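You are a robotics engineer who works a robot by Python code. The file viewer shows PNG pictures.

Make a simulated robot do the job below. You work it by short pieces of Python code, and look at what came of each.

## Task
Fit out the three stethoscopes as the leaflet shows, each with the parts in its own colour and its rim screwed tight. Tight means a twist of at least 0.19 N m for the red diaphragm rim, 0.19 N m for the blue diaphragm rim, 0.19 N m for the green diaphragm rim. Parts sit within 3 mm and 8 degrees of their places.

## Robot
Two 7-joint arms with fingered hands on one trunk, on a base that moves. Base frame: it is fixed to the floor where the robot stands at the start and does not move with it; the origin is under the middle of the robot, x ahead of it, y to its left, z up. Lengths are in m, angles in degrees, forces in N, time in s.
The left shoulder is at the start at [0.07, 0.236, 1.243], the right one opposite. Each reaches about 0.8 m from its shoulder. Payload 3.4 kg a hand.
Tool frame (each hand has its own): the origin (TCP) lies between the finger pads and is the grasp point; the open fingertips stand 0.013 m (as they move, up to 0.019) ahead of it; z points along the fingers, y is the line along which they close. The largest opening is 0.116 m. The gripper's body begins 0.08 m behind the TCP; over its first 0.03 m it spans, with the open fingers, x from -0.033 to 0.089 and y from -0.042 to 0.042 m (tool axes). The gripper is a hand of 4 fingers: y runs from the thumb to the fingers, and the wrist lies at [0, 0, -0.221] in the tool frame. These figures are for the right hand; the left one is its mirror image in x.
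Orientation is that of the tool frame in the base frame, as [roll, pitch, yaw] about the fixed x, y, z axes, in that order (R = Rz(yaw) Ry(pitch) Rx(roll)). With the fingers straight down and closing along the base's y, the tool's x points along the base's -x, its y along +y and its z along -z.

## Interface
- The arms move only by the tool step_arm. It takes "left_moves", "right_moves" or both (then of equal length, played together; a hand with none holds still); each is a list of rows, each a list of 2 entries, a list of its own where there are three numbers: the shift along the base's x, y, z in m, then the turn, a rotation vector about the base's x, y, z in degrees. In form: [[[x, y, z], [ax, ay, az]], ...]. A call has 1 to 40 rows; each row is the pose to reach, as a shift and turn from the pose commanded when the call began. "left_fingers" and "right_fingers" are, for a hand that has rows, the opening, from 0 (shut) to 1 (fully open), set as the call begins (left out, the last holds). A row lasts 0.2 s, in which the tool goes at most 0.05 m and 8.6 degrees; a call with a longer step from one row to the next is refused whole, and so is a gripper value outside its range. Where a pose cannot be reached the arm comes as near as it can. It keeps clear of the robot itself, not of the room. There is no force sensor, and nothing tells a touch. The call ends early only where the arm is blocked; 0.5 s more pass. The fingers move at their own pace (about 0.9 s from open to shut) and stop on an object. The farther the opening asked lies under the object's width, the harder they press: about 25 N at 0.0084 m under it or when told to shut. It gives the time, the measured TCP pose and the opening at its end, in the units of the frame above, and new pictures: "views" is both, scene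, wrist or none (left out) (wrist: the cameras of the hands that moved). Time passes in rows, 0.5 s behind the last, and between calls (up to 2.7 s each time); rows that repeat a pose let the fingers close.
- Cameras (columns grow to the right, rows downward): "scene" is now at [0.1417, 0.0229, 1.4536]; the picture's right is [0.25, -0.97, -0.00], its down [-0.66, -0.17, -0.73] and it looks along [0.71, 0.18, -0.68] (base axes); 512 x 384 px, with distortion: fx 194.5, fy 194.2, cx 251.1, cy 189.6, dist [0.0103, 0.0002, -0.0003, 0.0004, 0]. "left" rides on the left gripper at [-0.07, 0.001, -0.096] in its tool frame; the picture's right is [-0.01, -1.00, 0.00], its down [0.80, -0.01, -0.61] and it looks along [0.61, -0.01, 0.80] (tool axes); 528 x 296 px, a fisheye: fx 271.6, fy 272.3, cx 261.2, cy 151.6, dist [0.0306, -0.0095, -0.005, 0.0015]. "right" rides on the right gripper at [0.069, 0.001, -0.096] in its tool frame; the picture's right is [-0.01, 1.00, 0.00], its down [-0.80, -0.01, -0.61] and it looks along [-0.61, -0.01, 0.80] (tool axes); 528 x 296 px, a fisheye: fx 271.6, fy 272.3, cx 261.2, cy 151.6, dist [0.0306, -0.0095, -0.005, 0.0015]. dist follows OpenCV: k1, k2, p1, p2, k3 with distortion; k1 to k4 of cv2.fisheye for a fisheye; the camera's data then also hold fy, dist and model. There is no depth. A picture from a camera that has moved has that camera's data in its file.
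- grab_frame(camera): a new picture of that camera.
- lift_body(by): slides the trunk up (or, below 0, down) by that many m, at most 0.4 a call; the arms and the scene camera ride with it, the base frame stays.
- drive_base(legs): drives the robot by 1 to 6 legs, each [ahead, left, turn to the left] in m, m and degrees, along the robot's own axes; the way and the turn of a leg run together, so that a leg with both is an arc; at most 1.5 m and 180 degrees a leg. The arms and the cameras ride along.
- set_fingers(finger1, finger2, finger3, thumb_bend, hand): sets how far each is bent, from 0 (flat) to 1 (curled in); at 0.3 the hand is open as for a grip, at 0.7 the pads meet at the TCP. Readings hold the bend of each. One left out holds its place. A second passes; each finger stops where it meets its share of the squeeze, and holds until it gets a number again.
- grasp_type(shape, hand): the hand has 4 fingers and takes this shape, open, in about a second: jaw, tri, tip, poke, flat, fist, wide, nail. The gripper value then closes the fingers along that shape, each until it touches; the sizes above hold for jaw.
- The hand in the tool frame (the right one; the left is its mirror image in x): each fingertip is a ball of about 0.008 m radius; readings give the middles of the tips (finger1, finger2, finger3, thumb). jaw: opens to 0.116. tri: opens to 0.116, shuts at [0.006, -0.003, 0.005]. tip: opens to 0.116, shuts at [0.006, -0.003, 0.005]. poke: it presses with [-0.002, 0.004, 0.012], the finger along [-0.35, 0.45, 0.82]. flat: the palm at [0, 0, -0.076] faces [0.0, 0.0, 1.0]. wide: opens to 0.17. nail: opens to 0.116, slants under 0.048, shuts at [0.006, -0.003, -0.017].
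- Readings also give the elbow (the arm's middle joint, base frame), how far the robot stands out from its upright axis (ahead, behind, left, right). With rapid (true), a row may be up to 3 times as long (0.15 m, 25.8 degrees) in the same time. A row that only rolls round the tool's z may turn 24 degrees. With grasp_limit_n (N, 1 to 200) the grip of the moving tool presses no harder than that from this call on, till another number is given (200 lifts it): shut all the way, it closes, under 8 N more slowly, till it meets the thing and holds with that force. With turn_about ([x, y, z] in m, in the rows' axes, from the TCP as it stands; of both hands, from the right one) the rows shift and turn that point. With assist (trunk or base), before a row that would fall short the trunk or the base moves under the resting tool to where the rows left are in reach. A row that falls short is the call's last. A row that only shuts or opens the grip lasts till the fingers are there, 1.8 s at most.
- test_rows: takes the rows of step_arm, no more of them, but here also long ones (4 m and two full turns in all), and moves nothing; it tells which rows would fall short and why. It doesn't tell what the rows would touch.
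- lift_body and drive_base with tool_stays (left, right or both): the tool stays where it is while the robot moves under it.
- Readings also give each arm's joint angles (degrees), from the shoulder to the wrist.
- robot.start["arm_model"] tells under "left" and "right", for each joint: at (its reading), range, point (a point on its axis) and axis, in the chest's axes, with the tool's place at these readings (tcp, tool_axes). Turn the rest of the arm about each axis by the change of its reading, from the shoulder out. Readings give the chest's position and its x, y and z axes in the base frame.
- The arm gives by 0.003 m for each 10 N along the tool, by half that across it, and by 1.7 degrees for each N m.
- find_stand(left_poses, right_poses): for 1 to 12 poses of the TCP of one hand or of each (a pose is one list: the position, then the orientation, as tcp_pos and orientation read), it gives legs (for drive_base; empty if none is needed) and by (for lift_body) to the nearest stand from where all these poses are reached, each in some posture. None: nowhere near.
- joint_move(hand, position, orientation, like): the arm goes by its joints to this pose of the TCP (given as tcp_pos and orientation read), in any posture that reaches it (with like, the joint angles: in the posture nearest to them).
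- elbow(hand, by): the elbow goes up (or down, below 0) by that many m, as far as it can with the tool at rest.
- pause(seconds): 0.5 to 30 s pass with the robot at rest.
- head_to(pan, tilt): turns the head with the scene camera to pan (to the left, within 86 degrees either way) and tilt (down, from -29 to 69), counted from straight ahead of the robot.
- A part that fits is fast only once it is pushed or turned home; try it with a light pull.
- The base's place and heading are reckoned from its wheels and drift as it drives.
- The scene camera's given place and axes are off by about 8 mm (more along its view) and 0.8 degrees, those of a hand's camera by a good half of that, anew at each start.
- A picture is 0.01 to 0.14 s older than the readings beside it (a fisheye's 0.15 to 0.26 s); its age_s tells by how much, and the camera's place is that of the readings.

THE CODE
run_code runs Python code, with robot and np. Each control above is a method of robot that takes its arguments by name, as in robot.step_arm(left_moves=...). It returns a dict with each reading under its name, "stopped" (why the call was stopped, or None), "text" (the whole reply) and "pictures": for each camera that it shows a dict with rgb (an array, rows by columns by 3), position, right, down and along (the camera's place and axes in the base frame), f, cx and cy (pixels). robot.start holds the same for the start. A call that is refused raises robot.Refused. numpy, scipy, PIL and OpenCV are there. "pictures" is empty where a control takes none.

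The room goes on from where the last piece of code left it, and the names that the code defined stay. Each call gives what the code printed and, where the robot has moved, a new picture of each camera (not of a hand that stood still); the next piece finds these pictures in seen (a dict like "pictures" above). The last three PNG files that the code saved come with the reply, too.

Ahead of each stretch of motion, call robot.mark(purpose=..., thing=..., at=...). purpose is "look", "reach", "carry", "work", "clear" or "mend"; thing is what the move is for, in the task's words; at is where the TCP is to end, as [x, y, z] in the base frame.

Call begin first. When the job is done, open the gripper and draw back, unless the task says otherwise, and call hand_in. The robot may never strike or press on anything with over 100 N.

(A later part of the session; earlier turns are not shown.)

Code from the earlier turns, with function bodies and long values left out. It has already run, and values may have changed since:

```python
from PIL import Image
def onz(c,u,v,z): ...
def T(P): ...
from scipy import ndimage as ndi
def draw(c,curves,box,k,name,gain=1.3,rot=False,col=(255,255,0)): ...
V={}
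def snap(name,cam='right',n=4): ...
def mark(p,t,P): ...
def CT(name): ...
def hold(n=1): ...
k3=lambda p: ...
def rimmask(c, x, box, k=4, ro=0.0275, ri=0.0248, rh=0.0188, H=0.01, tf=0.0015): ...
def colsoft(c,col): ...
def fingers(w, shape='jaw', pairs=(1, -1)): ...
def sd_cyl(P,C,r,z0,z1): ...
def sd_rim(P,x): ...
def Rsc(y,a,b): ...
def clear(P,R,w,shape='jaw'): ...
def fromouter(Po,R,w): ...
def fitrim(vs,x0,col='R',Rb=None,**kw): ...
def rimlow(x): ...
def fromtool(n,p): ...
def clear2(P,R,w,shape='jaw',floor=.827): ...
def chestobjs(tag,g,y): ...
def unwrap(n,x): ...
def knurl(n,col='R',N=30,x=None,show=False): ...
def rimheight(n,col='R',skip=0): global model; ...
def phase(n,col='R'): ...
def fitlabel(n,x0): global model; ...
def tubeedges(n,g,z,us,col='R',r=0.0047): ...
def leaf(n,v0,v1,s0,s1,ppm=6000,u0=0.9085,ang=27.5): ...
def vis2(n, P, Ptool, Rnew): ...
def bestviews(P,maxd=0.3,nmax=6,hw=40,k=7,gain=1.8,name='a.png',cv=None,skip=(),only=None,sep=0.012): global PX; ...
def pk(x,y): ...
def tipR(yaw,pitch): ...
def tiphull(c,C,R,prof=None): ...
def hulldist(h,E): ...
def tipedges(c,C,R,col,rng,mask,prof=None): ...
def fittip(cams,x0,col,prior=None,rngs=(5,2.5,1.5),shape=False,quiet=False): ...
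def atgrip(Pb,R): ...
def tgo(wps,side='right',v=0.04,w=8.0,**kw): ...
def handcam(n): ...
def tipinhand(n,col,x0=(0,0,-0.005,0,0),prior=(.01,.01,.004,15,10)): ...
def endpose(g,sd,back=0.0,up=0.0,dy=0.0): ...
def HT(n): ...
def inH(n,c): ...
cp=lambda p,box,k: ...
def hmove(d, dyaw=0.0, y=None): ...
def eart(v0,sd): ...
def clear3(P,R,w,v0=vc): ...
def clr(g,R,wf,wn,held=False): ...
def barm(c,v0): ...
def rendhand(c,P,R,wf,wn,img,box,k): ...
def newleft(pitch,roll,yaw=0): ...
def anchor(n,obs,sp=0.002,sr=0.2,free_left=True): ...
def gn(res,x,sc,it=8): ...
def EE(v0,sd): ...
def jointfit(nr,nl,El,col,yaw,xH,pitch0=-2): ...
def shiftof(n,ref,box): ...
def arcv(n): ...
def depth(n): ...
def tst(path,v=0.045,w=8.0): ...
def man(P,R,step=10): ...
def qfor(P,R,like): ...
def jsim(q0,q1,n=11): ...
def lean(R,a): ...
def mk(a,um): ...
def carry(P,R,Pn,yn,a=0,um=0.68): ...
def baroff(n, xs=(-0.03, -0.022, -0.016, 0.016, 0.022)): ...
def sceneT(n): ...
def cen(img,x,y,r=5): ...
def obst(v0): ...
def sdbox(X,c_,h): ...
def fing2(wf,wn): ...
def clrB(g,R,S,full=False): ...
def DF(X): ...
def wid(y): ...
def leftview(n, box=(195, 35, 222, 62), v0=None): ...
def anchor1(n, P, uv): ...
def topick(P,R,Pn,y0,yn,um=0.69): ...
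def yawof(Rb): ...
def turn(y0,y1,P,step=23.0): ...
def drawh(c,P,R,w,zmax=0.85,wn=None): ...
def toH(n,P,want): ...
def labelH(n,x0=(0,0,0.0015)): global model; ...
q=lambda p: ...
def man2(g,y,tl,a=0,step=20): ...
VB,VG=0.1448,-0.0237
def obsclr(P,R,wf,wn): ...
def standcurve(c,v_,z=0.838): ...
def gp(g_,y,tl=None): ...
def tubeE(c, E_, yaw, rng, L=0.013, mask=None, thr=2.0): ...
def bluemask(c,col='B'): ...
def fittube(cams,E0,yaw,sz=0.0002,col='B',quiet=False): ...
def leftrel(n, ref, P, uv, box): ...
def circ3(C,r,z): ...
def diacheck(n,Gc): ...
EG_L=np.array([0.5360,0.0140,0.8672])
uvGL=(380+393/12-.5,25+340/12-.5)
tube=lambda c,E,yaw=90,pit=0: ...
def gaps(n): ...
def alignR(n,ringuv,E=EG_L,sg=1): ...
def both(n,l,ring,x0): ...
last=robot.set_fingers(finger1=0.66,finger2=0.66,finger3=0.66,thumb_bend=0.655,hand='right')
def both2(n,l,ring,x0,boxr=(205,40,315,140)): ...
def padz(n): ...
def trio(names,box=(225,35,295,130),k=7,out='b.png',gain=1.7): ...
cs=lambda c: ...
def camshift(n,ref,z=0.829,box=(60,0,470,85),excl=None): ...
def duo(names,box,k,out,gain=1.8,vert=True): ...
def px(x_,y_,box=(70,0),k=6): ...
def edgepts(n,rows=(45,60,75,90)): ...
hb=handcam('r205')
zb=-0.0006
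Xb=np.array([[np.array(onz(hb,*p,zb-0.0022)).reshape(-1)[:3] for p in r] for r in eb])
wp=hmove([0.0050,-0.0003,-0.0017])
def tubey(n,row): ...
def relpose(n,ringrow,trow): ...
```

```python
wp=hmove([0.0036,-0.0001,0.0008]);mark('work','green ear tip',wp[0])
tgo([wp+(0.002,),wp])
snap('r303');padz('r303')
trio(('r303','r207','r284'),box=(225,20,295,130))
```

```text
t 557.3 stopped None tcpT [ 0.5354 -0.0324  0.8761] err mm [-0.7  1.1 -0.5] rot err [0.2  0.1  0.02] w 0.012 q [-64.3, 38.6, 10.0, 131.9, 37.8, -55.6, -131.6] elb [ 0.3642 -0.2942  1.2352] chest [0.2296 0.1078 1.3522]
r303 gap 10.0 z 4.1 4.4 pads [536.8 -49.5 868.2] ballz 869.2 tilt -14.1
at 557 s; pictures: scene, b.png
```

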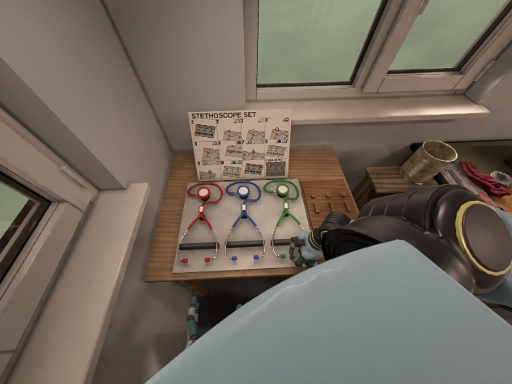

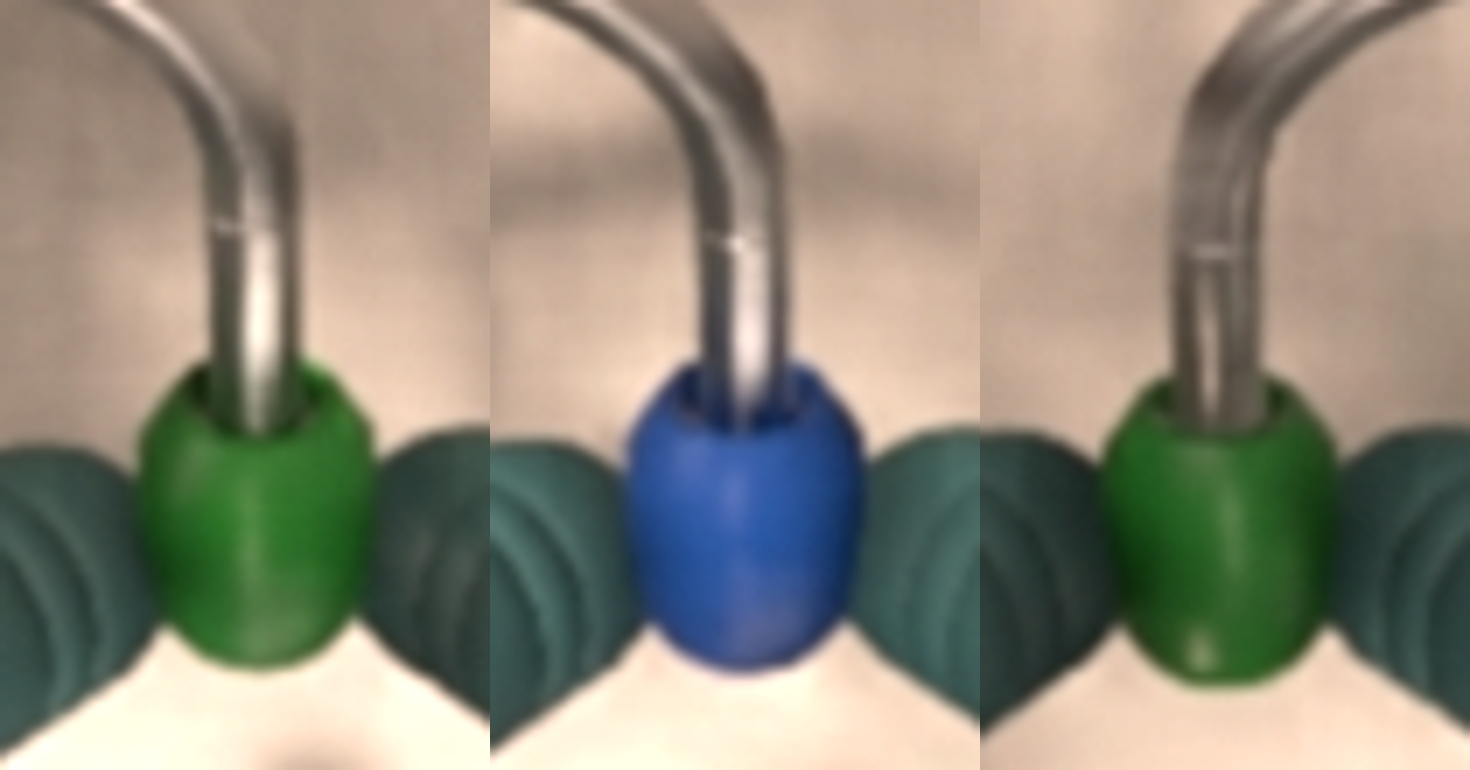

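```python
wp=hmove([0.0135,0,0.0005]);mark('work','green ear tip',wp[0])
tgo(hold(1)+[wp+(0.0023,)],f=0.003/0.116,grasp_limit_n=21)
snap('r304');padz('r304')
trio(('r304','r208','r288'),box=(225,20,295,140))
```

```text
t 559.3 stopped None tcpT [ 0.5359 -0.0408  0.8768] err mm [-0.2  6.2 -0.3] rot err [0.4 0.  0. ] w 0.01 q [-66.0, 36.1, 12.6, 131.1, 40.0, -54.9, -136.3] elb [ 0.3517 -0.2908  1.2424] chest [0.2301 0.112  1.354 ]
r304 gap 7.6 z 3.5 2.8 pads [536.1 -59.4 867.8] ballz 869.6 tilt -14.4
at 559 s; pictures: scene, right, b.png
```

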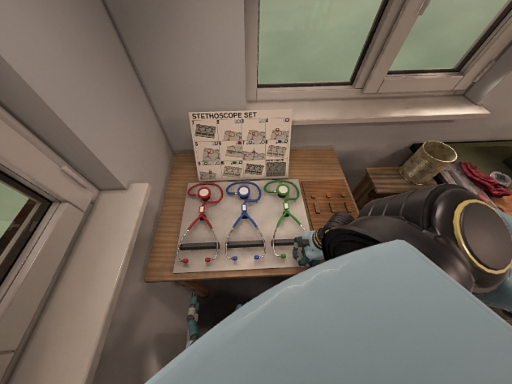

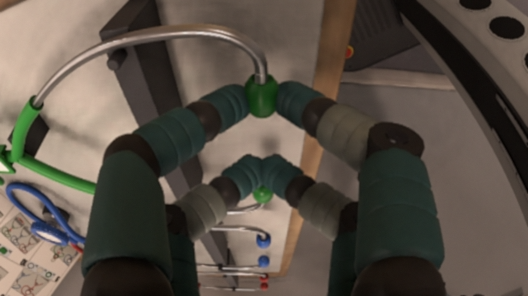

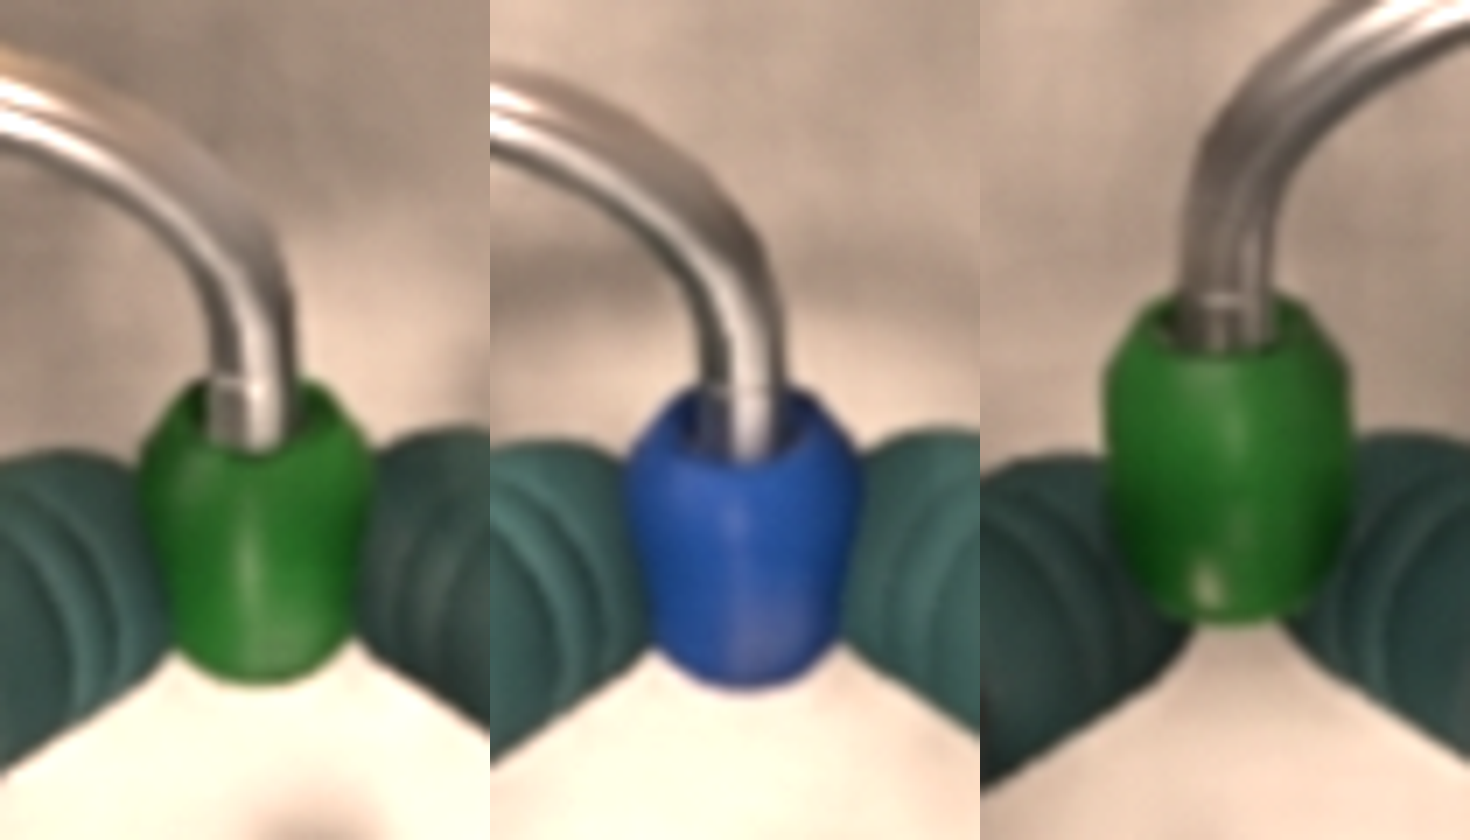

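```python
wp=hmove([-0.0100,0,0]);mark('work','green ear tip',wp[0])
tgo([wp+(0.003,),wp],f=0.008/0.116,grasp_limit_n=5)
snap('r305');padz('r305')
trio(('r305','r210','r304'),box=(225,20,295,140))
```

```text
t 560.9 stopped None tcpT [ 0.5355 -0.0389  0.8765] err mm [-0.6 -1.9 -0.6] rot err [ 0.    0.1  -0.08] w 0.009 q [-64.5, 35.9, 11.2, 131.6, 38.1, -56.5, -134.6] elb [ 0.3553 -0.2883  1.2357] chest [0.2296 0.1063 1.3546]
r305 gap 9.5 z 3.5 5.8 pads [535.4 -56.  867.3] ballz 867.6 tilt -13.9
at 561 s; pictures: scene, left, b.png
```

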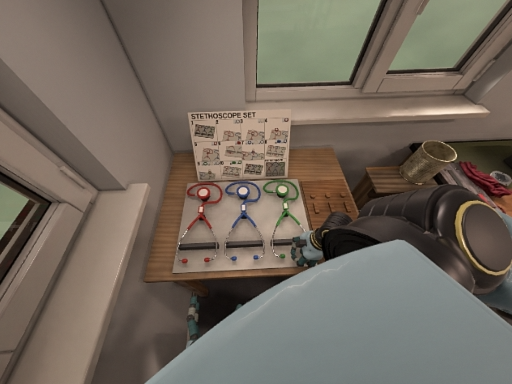

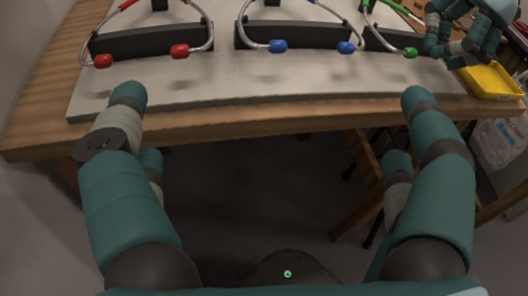

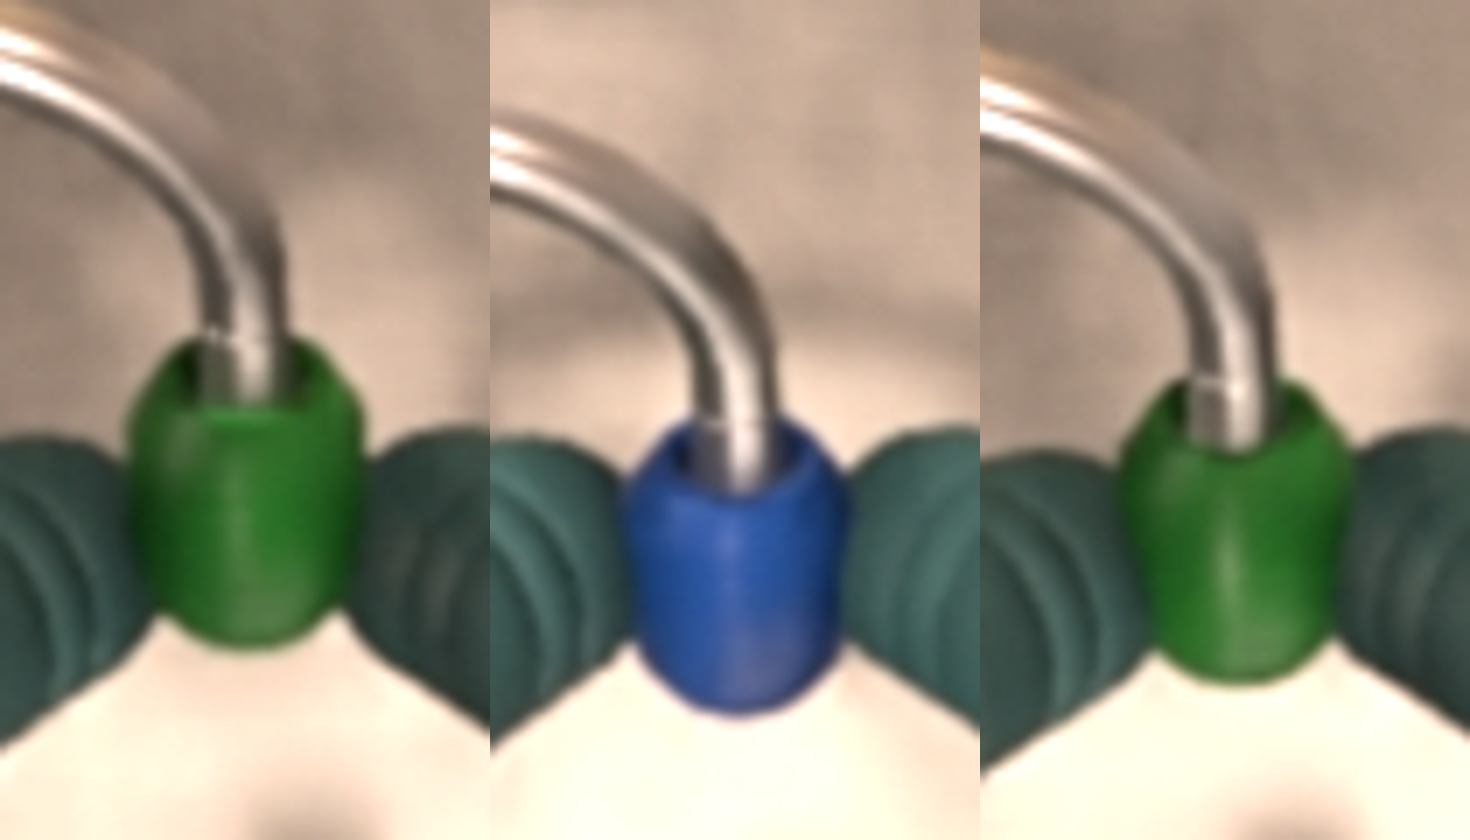

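```python
wp=hmove([-0.001,0,0.027]);mark('clear','green ear tip',wp[0])
tgo(hold(1)+[wp+(0.014,)],f=0.024/0.116,grasp_limit_n=10)
snap('r306');snap('l96','left');padz('r306')
trio(('r306','r211','r289'),box=(225,0,295,100))
draw(V['l96'],[],(60,10,480,100),3,'a.png',1.5)
```

```text
t 562.9 stopped None tcpT [ 0.5362 -0.0361  0.9039] err mm [ 0.1 -0.1 -0.2] rot err [0.1  0.1  0.02] w 0.023 q [-66.5, 31.4, 16.1, 137.2, 39.4, -62.1, -137.5] elb [ 0.3345 -0.2827  1.2364] chest [0.2293 0.1071 1.3544]
r306 gap 23.5 z 4.3 5.0 pads [535.5 -54.2 894.7] ballz 895.1 tilt -14.0
at 563 s; pictures: scene, right, b.png, a.png
```

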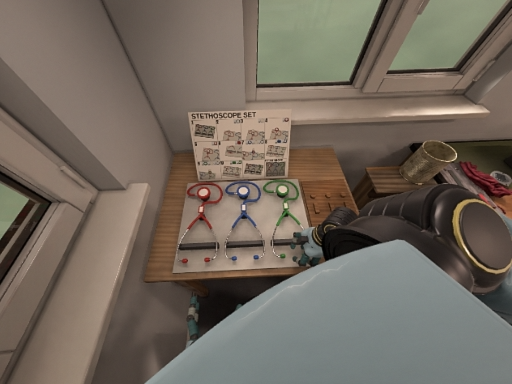

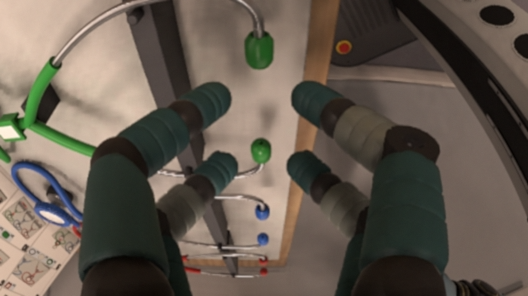

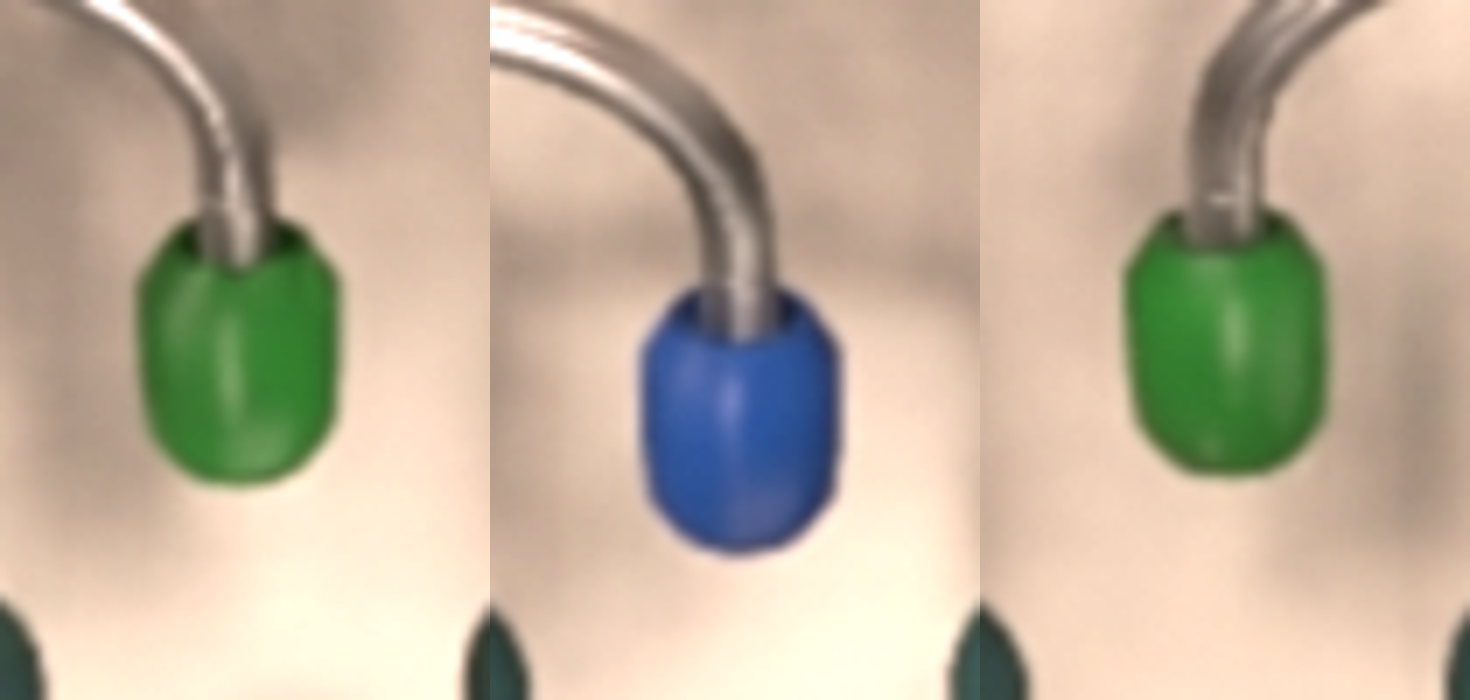

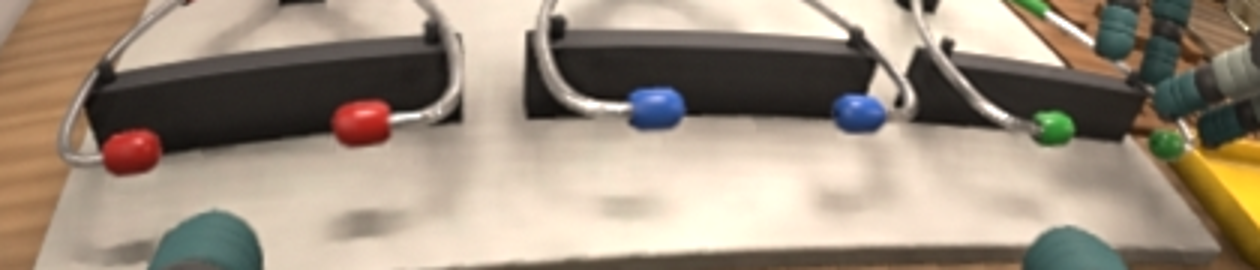

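```python
path=[gp([0.575,-0.075,0.915],240),gp([0.640,-0.150,0.950],180),gp([0.655,-0.240,0.990],120)]
print(tst(path,w=8.5,v=0.04))
mark('clear','green stethoscope',path[-1][0])
tgo(path,w=8.5,v=0.04,f=1.0,grasp_limit_n=200)
snap('s8','scene');snap('l97','left');snap('r307')
draw(V['s8'],[],(165,170,345,280),7,'a.png',1.2)
draw(V['l97'],[],(60,0,480,100),3,'b.png',1.5)
draw(V['r307'],[],(0,0,528,296),2,'c.png',1.5)
```

```text
(20, 'every row is in reach')
t 567.4 stopped None tcpT [ 0.6631 -0.2549  0.999 ] err mm [-0.1  0.2 -0.4] rot err [ 0.27 -0.07  0.15] w 0.1159 q [-23.7, 3.7, 59.8, 128.6, 14.4, -107.1, -46.2] elb [ 0.3598 -0.1383  1.0984] chest [0.2302 0.1079 1.3545]
at 567 s; pictures: scene, right, a.png, b.png, c.png
```

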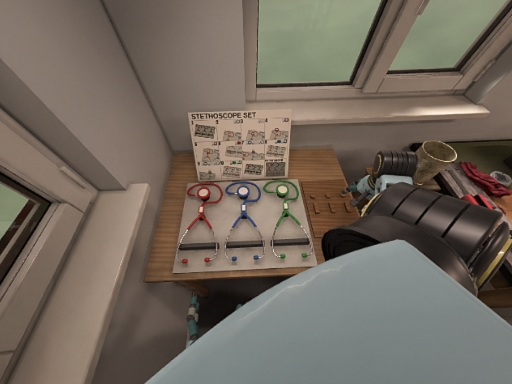

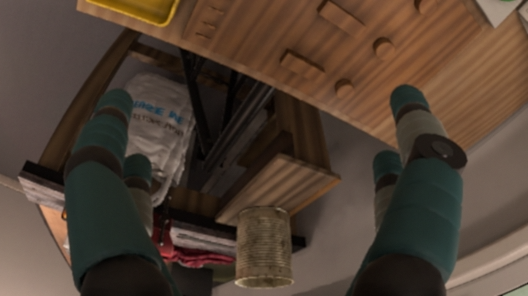

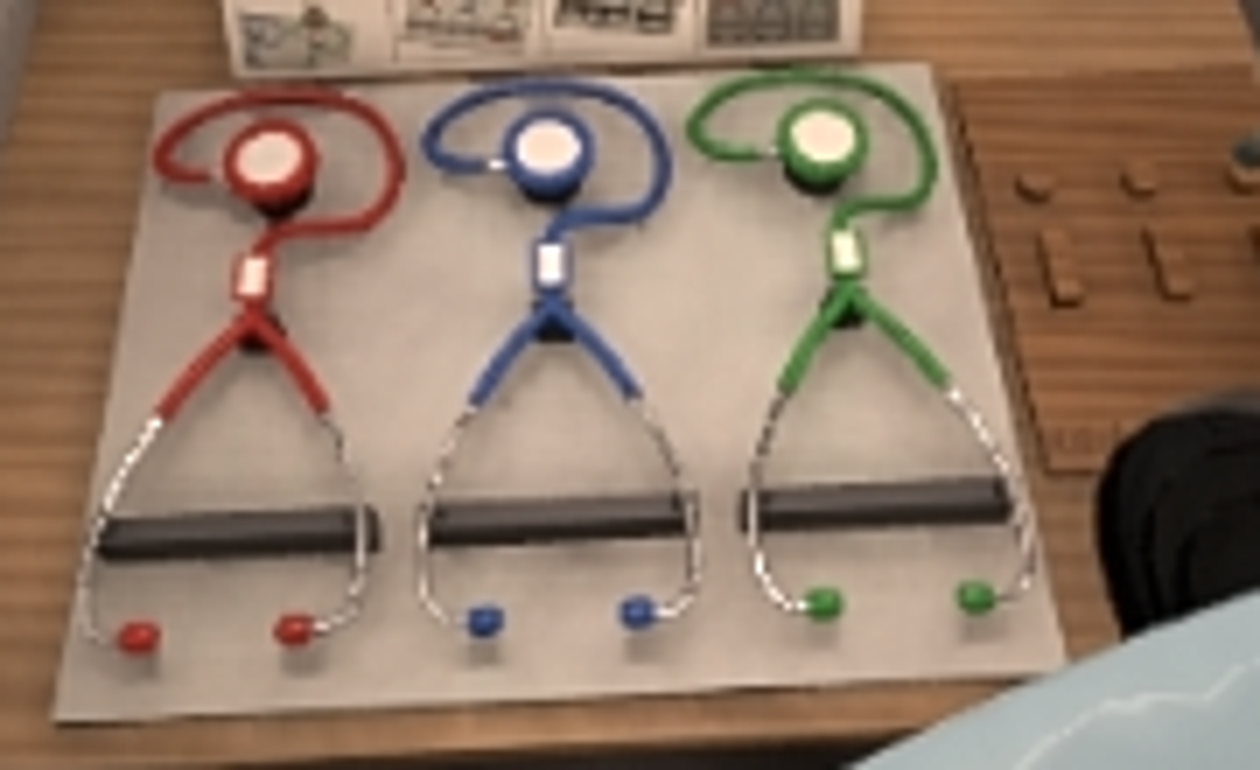

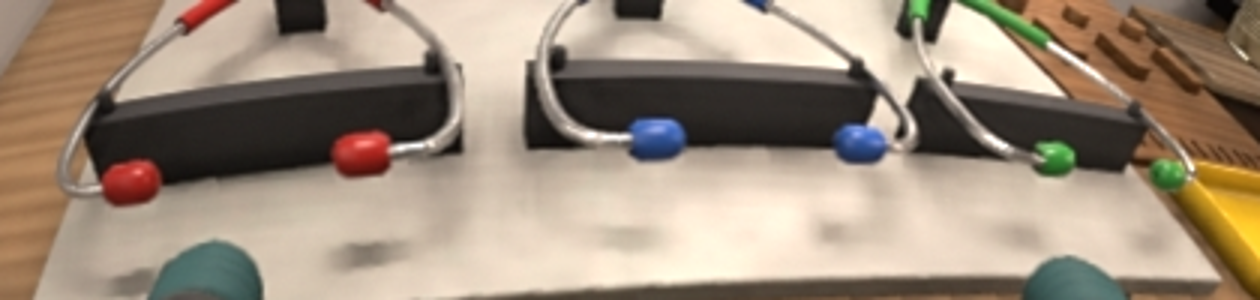

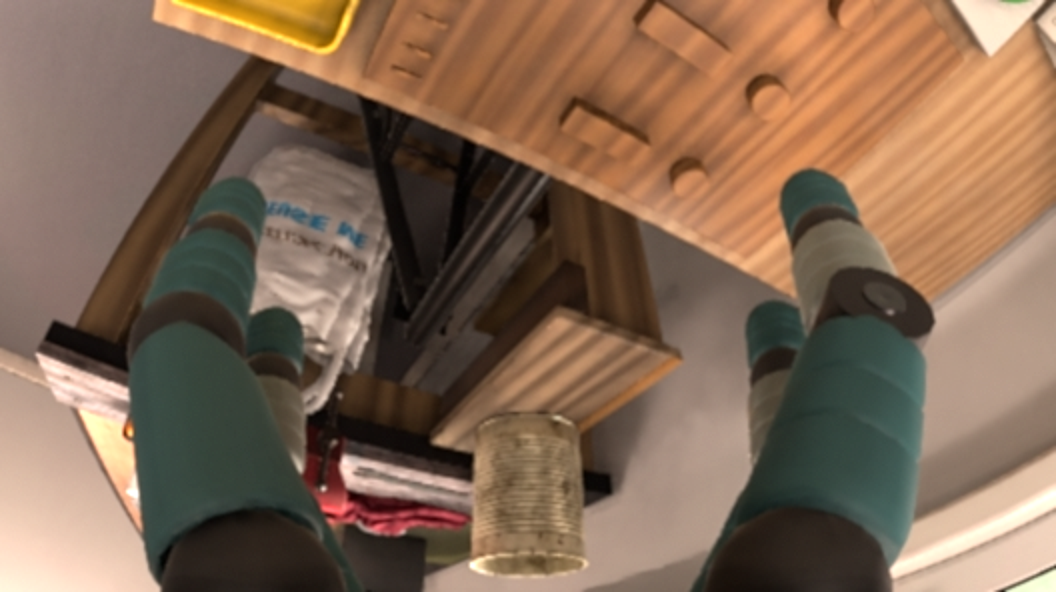

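```python
print(leftrel('l97','l67',EG_L,uvGL,(228,10,300,60)))
cl=CT('l97');cs=[]
for col,v0 in (('R',0.3131),('B',VB),('G',VG)):
    o=[]
    for s_ in (1,-1):
        x=fittip([cl],[0.5358,v0+s_*0.0385,0.8672,90*s_,0],col,prior=[.0003,.01,.01,2,15],quiet=True);o.append(x);cs.append(tiphull(cl,x[:3],tipR(*x[3:5])))
        print(col,s_,np.round(x[:3]*1e3,1),np.round(x[3:5],1))
    print('  spacing',round((o[0][1]-o[1][1])*1e3,1))
im=Image.new('RGB',(1400,600))
im.paste(draw(cl,[],(70,30,210,75),10,None,1.5).crop((0,100,1400,400)),(0,0));im.paste(draw(cl,[],(240,25,380,70),10,None,1.5).crop((0,50,1400,350)),(0,300));im.save('a.png')
draw(V['s8'],[],(180,105,300,185),10,'b.png',1.1)
print(last['left_gripper_width'],last['right_gripper_width'],T(last['left_tcp_pos']))
```

```text
[-1.0308 -2.5459]
R 1 [535.8 352.8 863.2] [89.9  0.7]
R -1 [535.8 276.7 864.3] [-89.5   3.4]
  spacing 76.1
B 1 [535.8 182.4 866.4] [90.  -9.2]
B -1 [535.8 107.8 866.9] [-89.7  14.1]
  spacing 74.6
G 1 [535.8  16.3 867.8] [90.5 -1.7]
G -1 [535.8 -56.7 868.1] [-88.9   6.1]
  spacing 73.1
0.116 0.1159 [0.3895 0.2283 0.9198]
at 567 s; pictures: a.png, b.png
```

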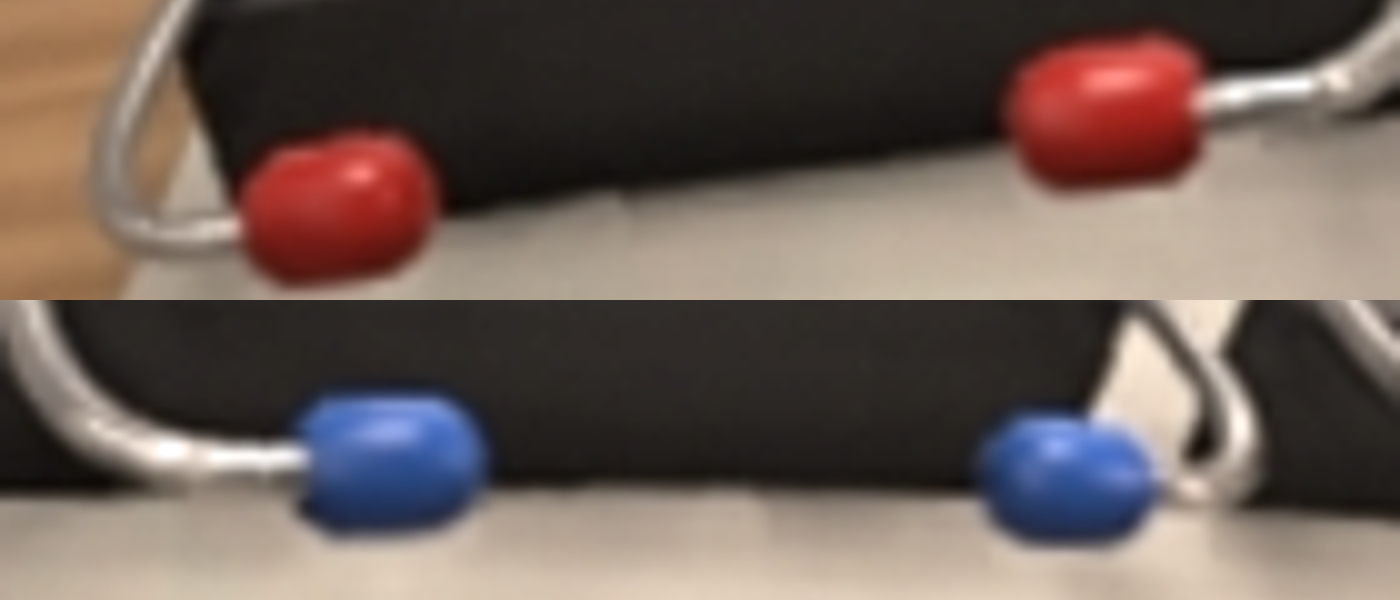

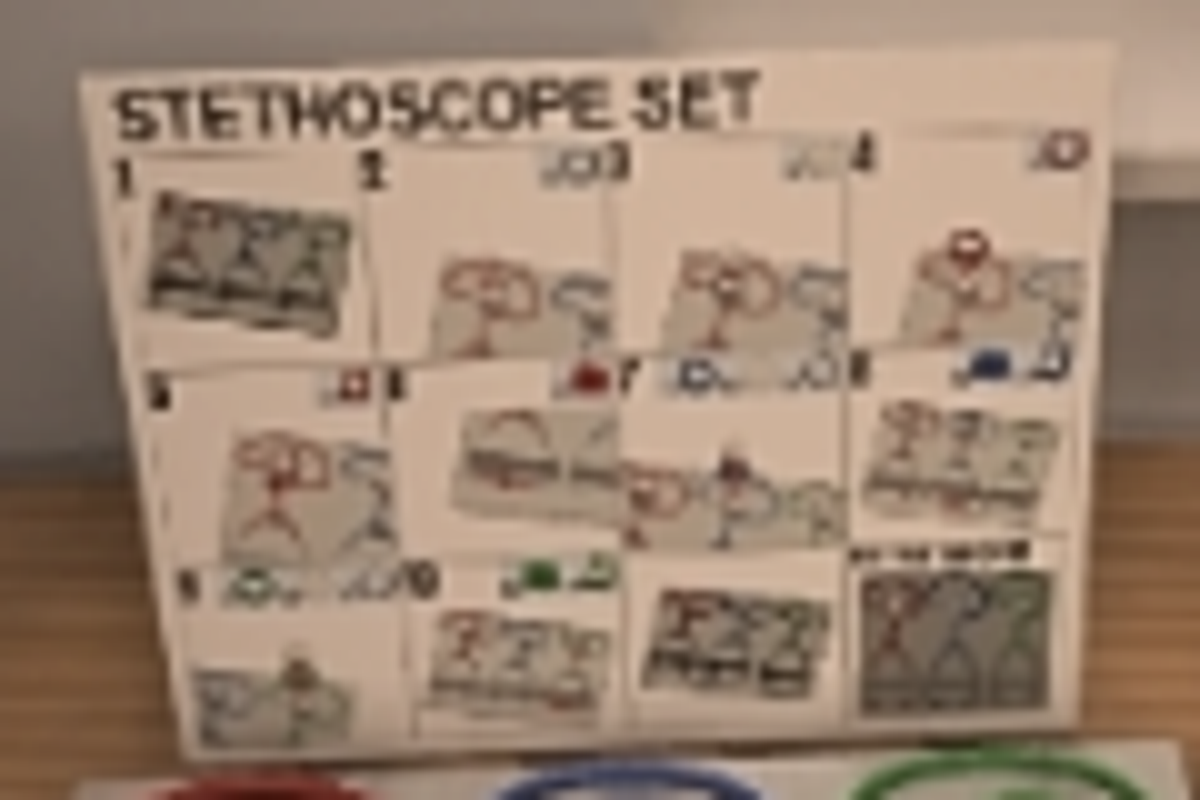

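Request:
hand_in()

```text
Handed in.
```

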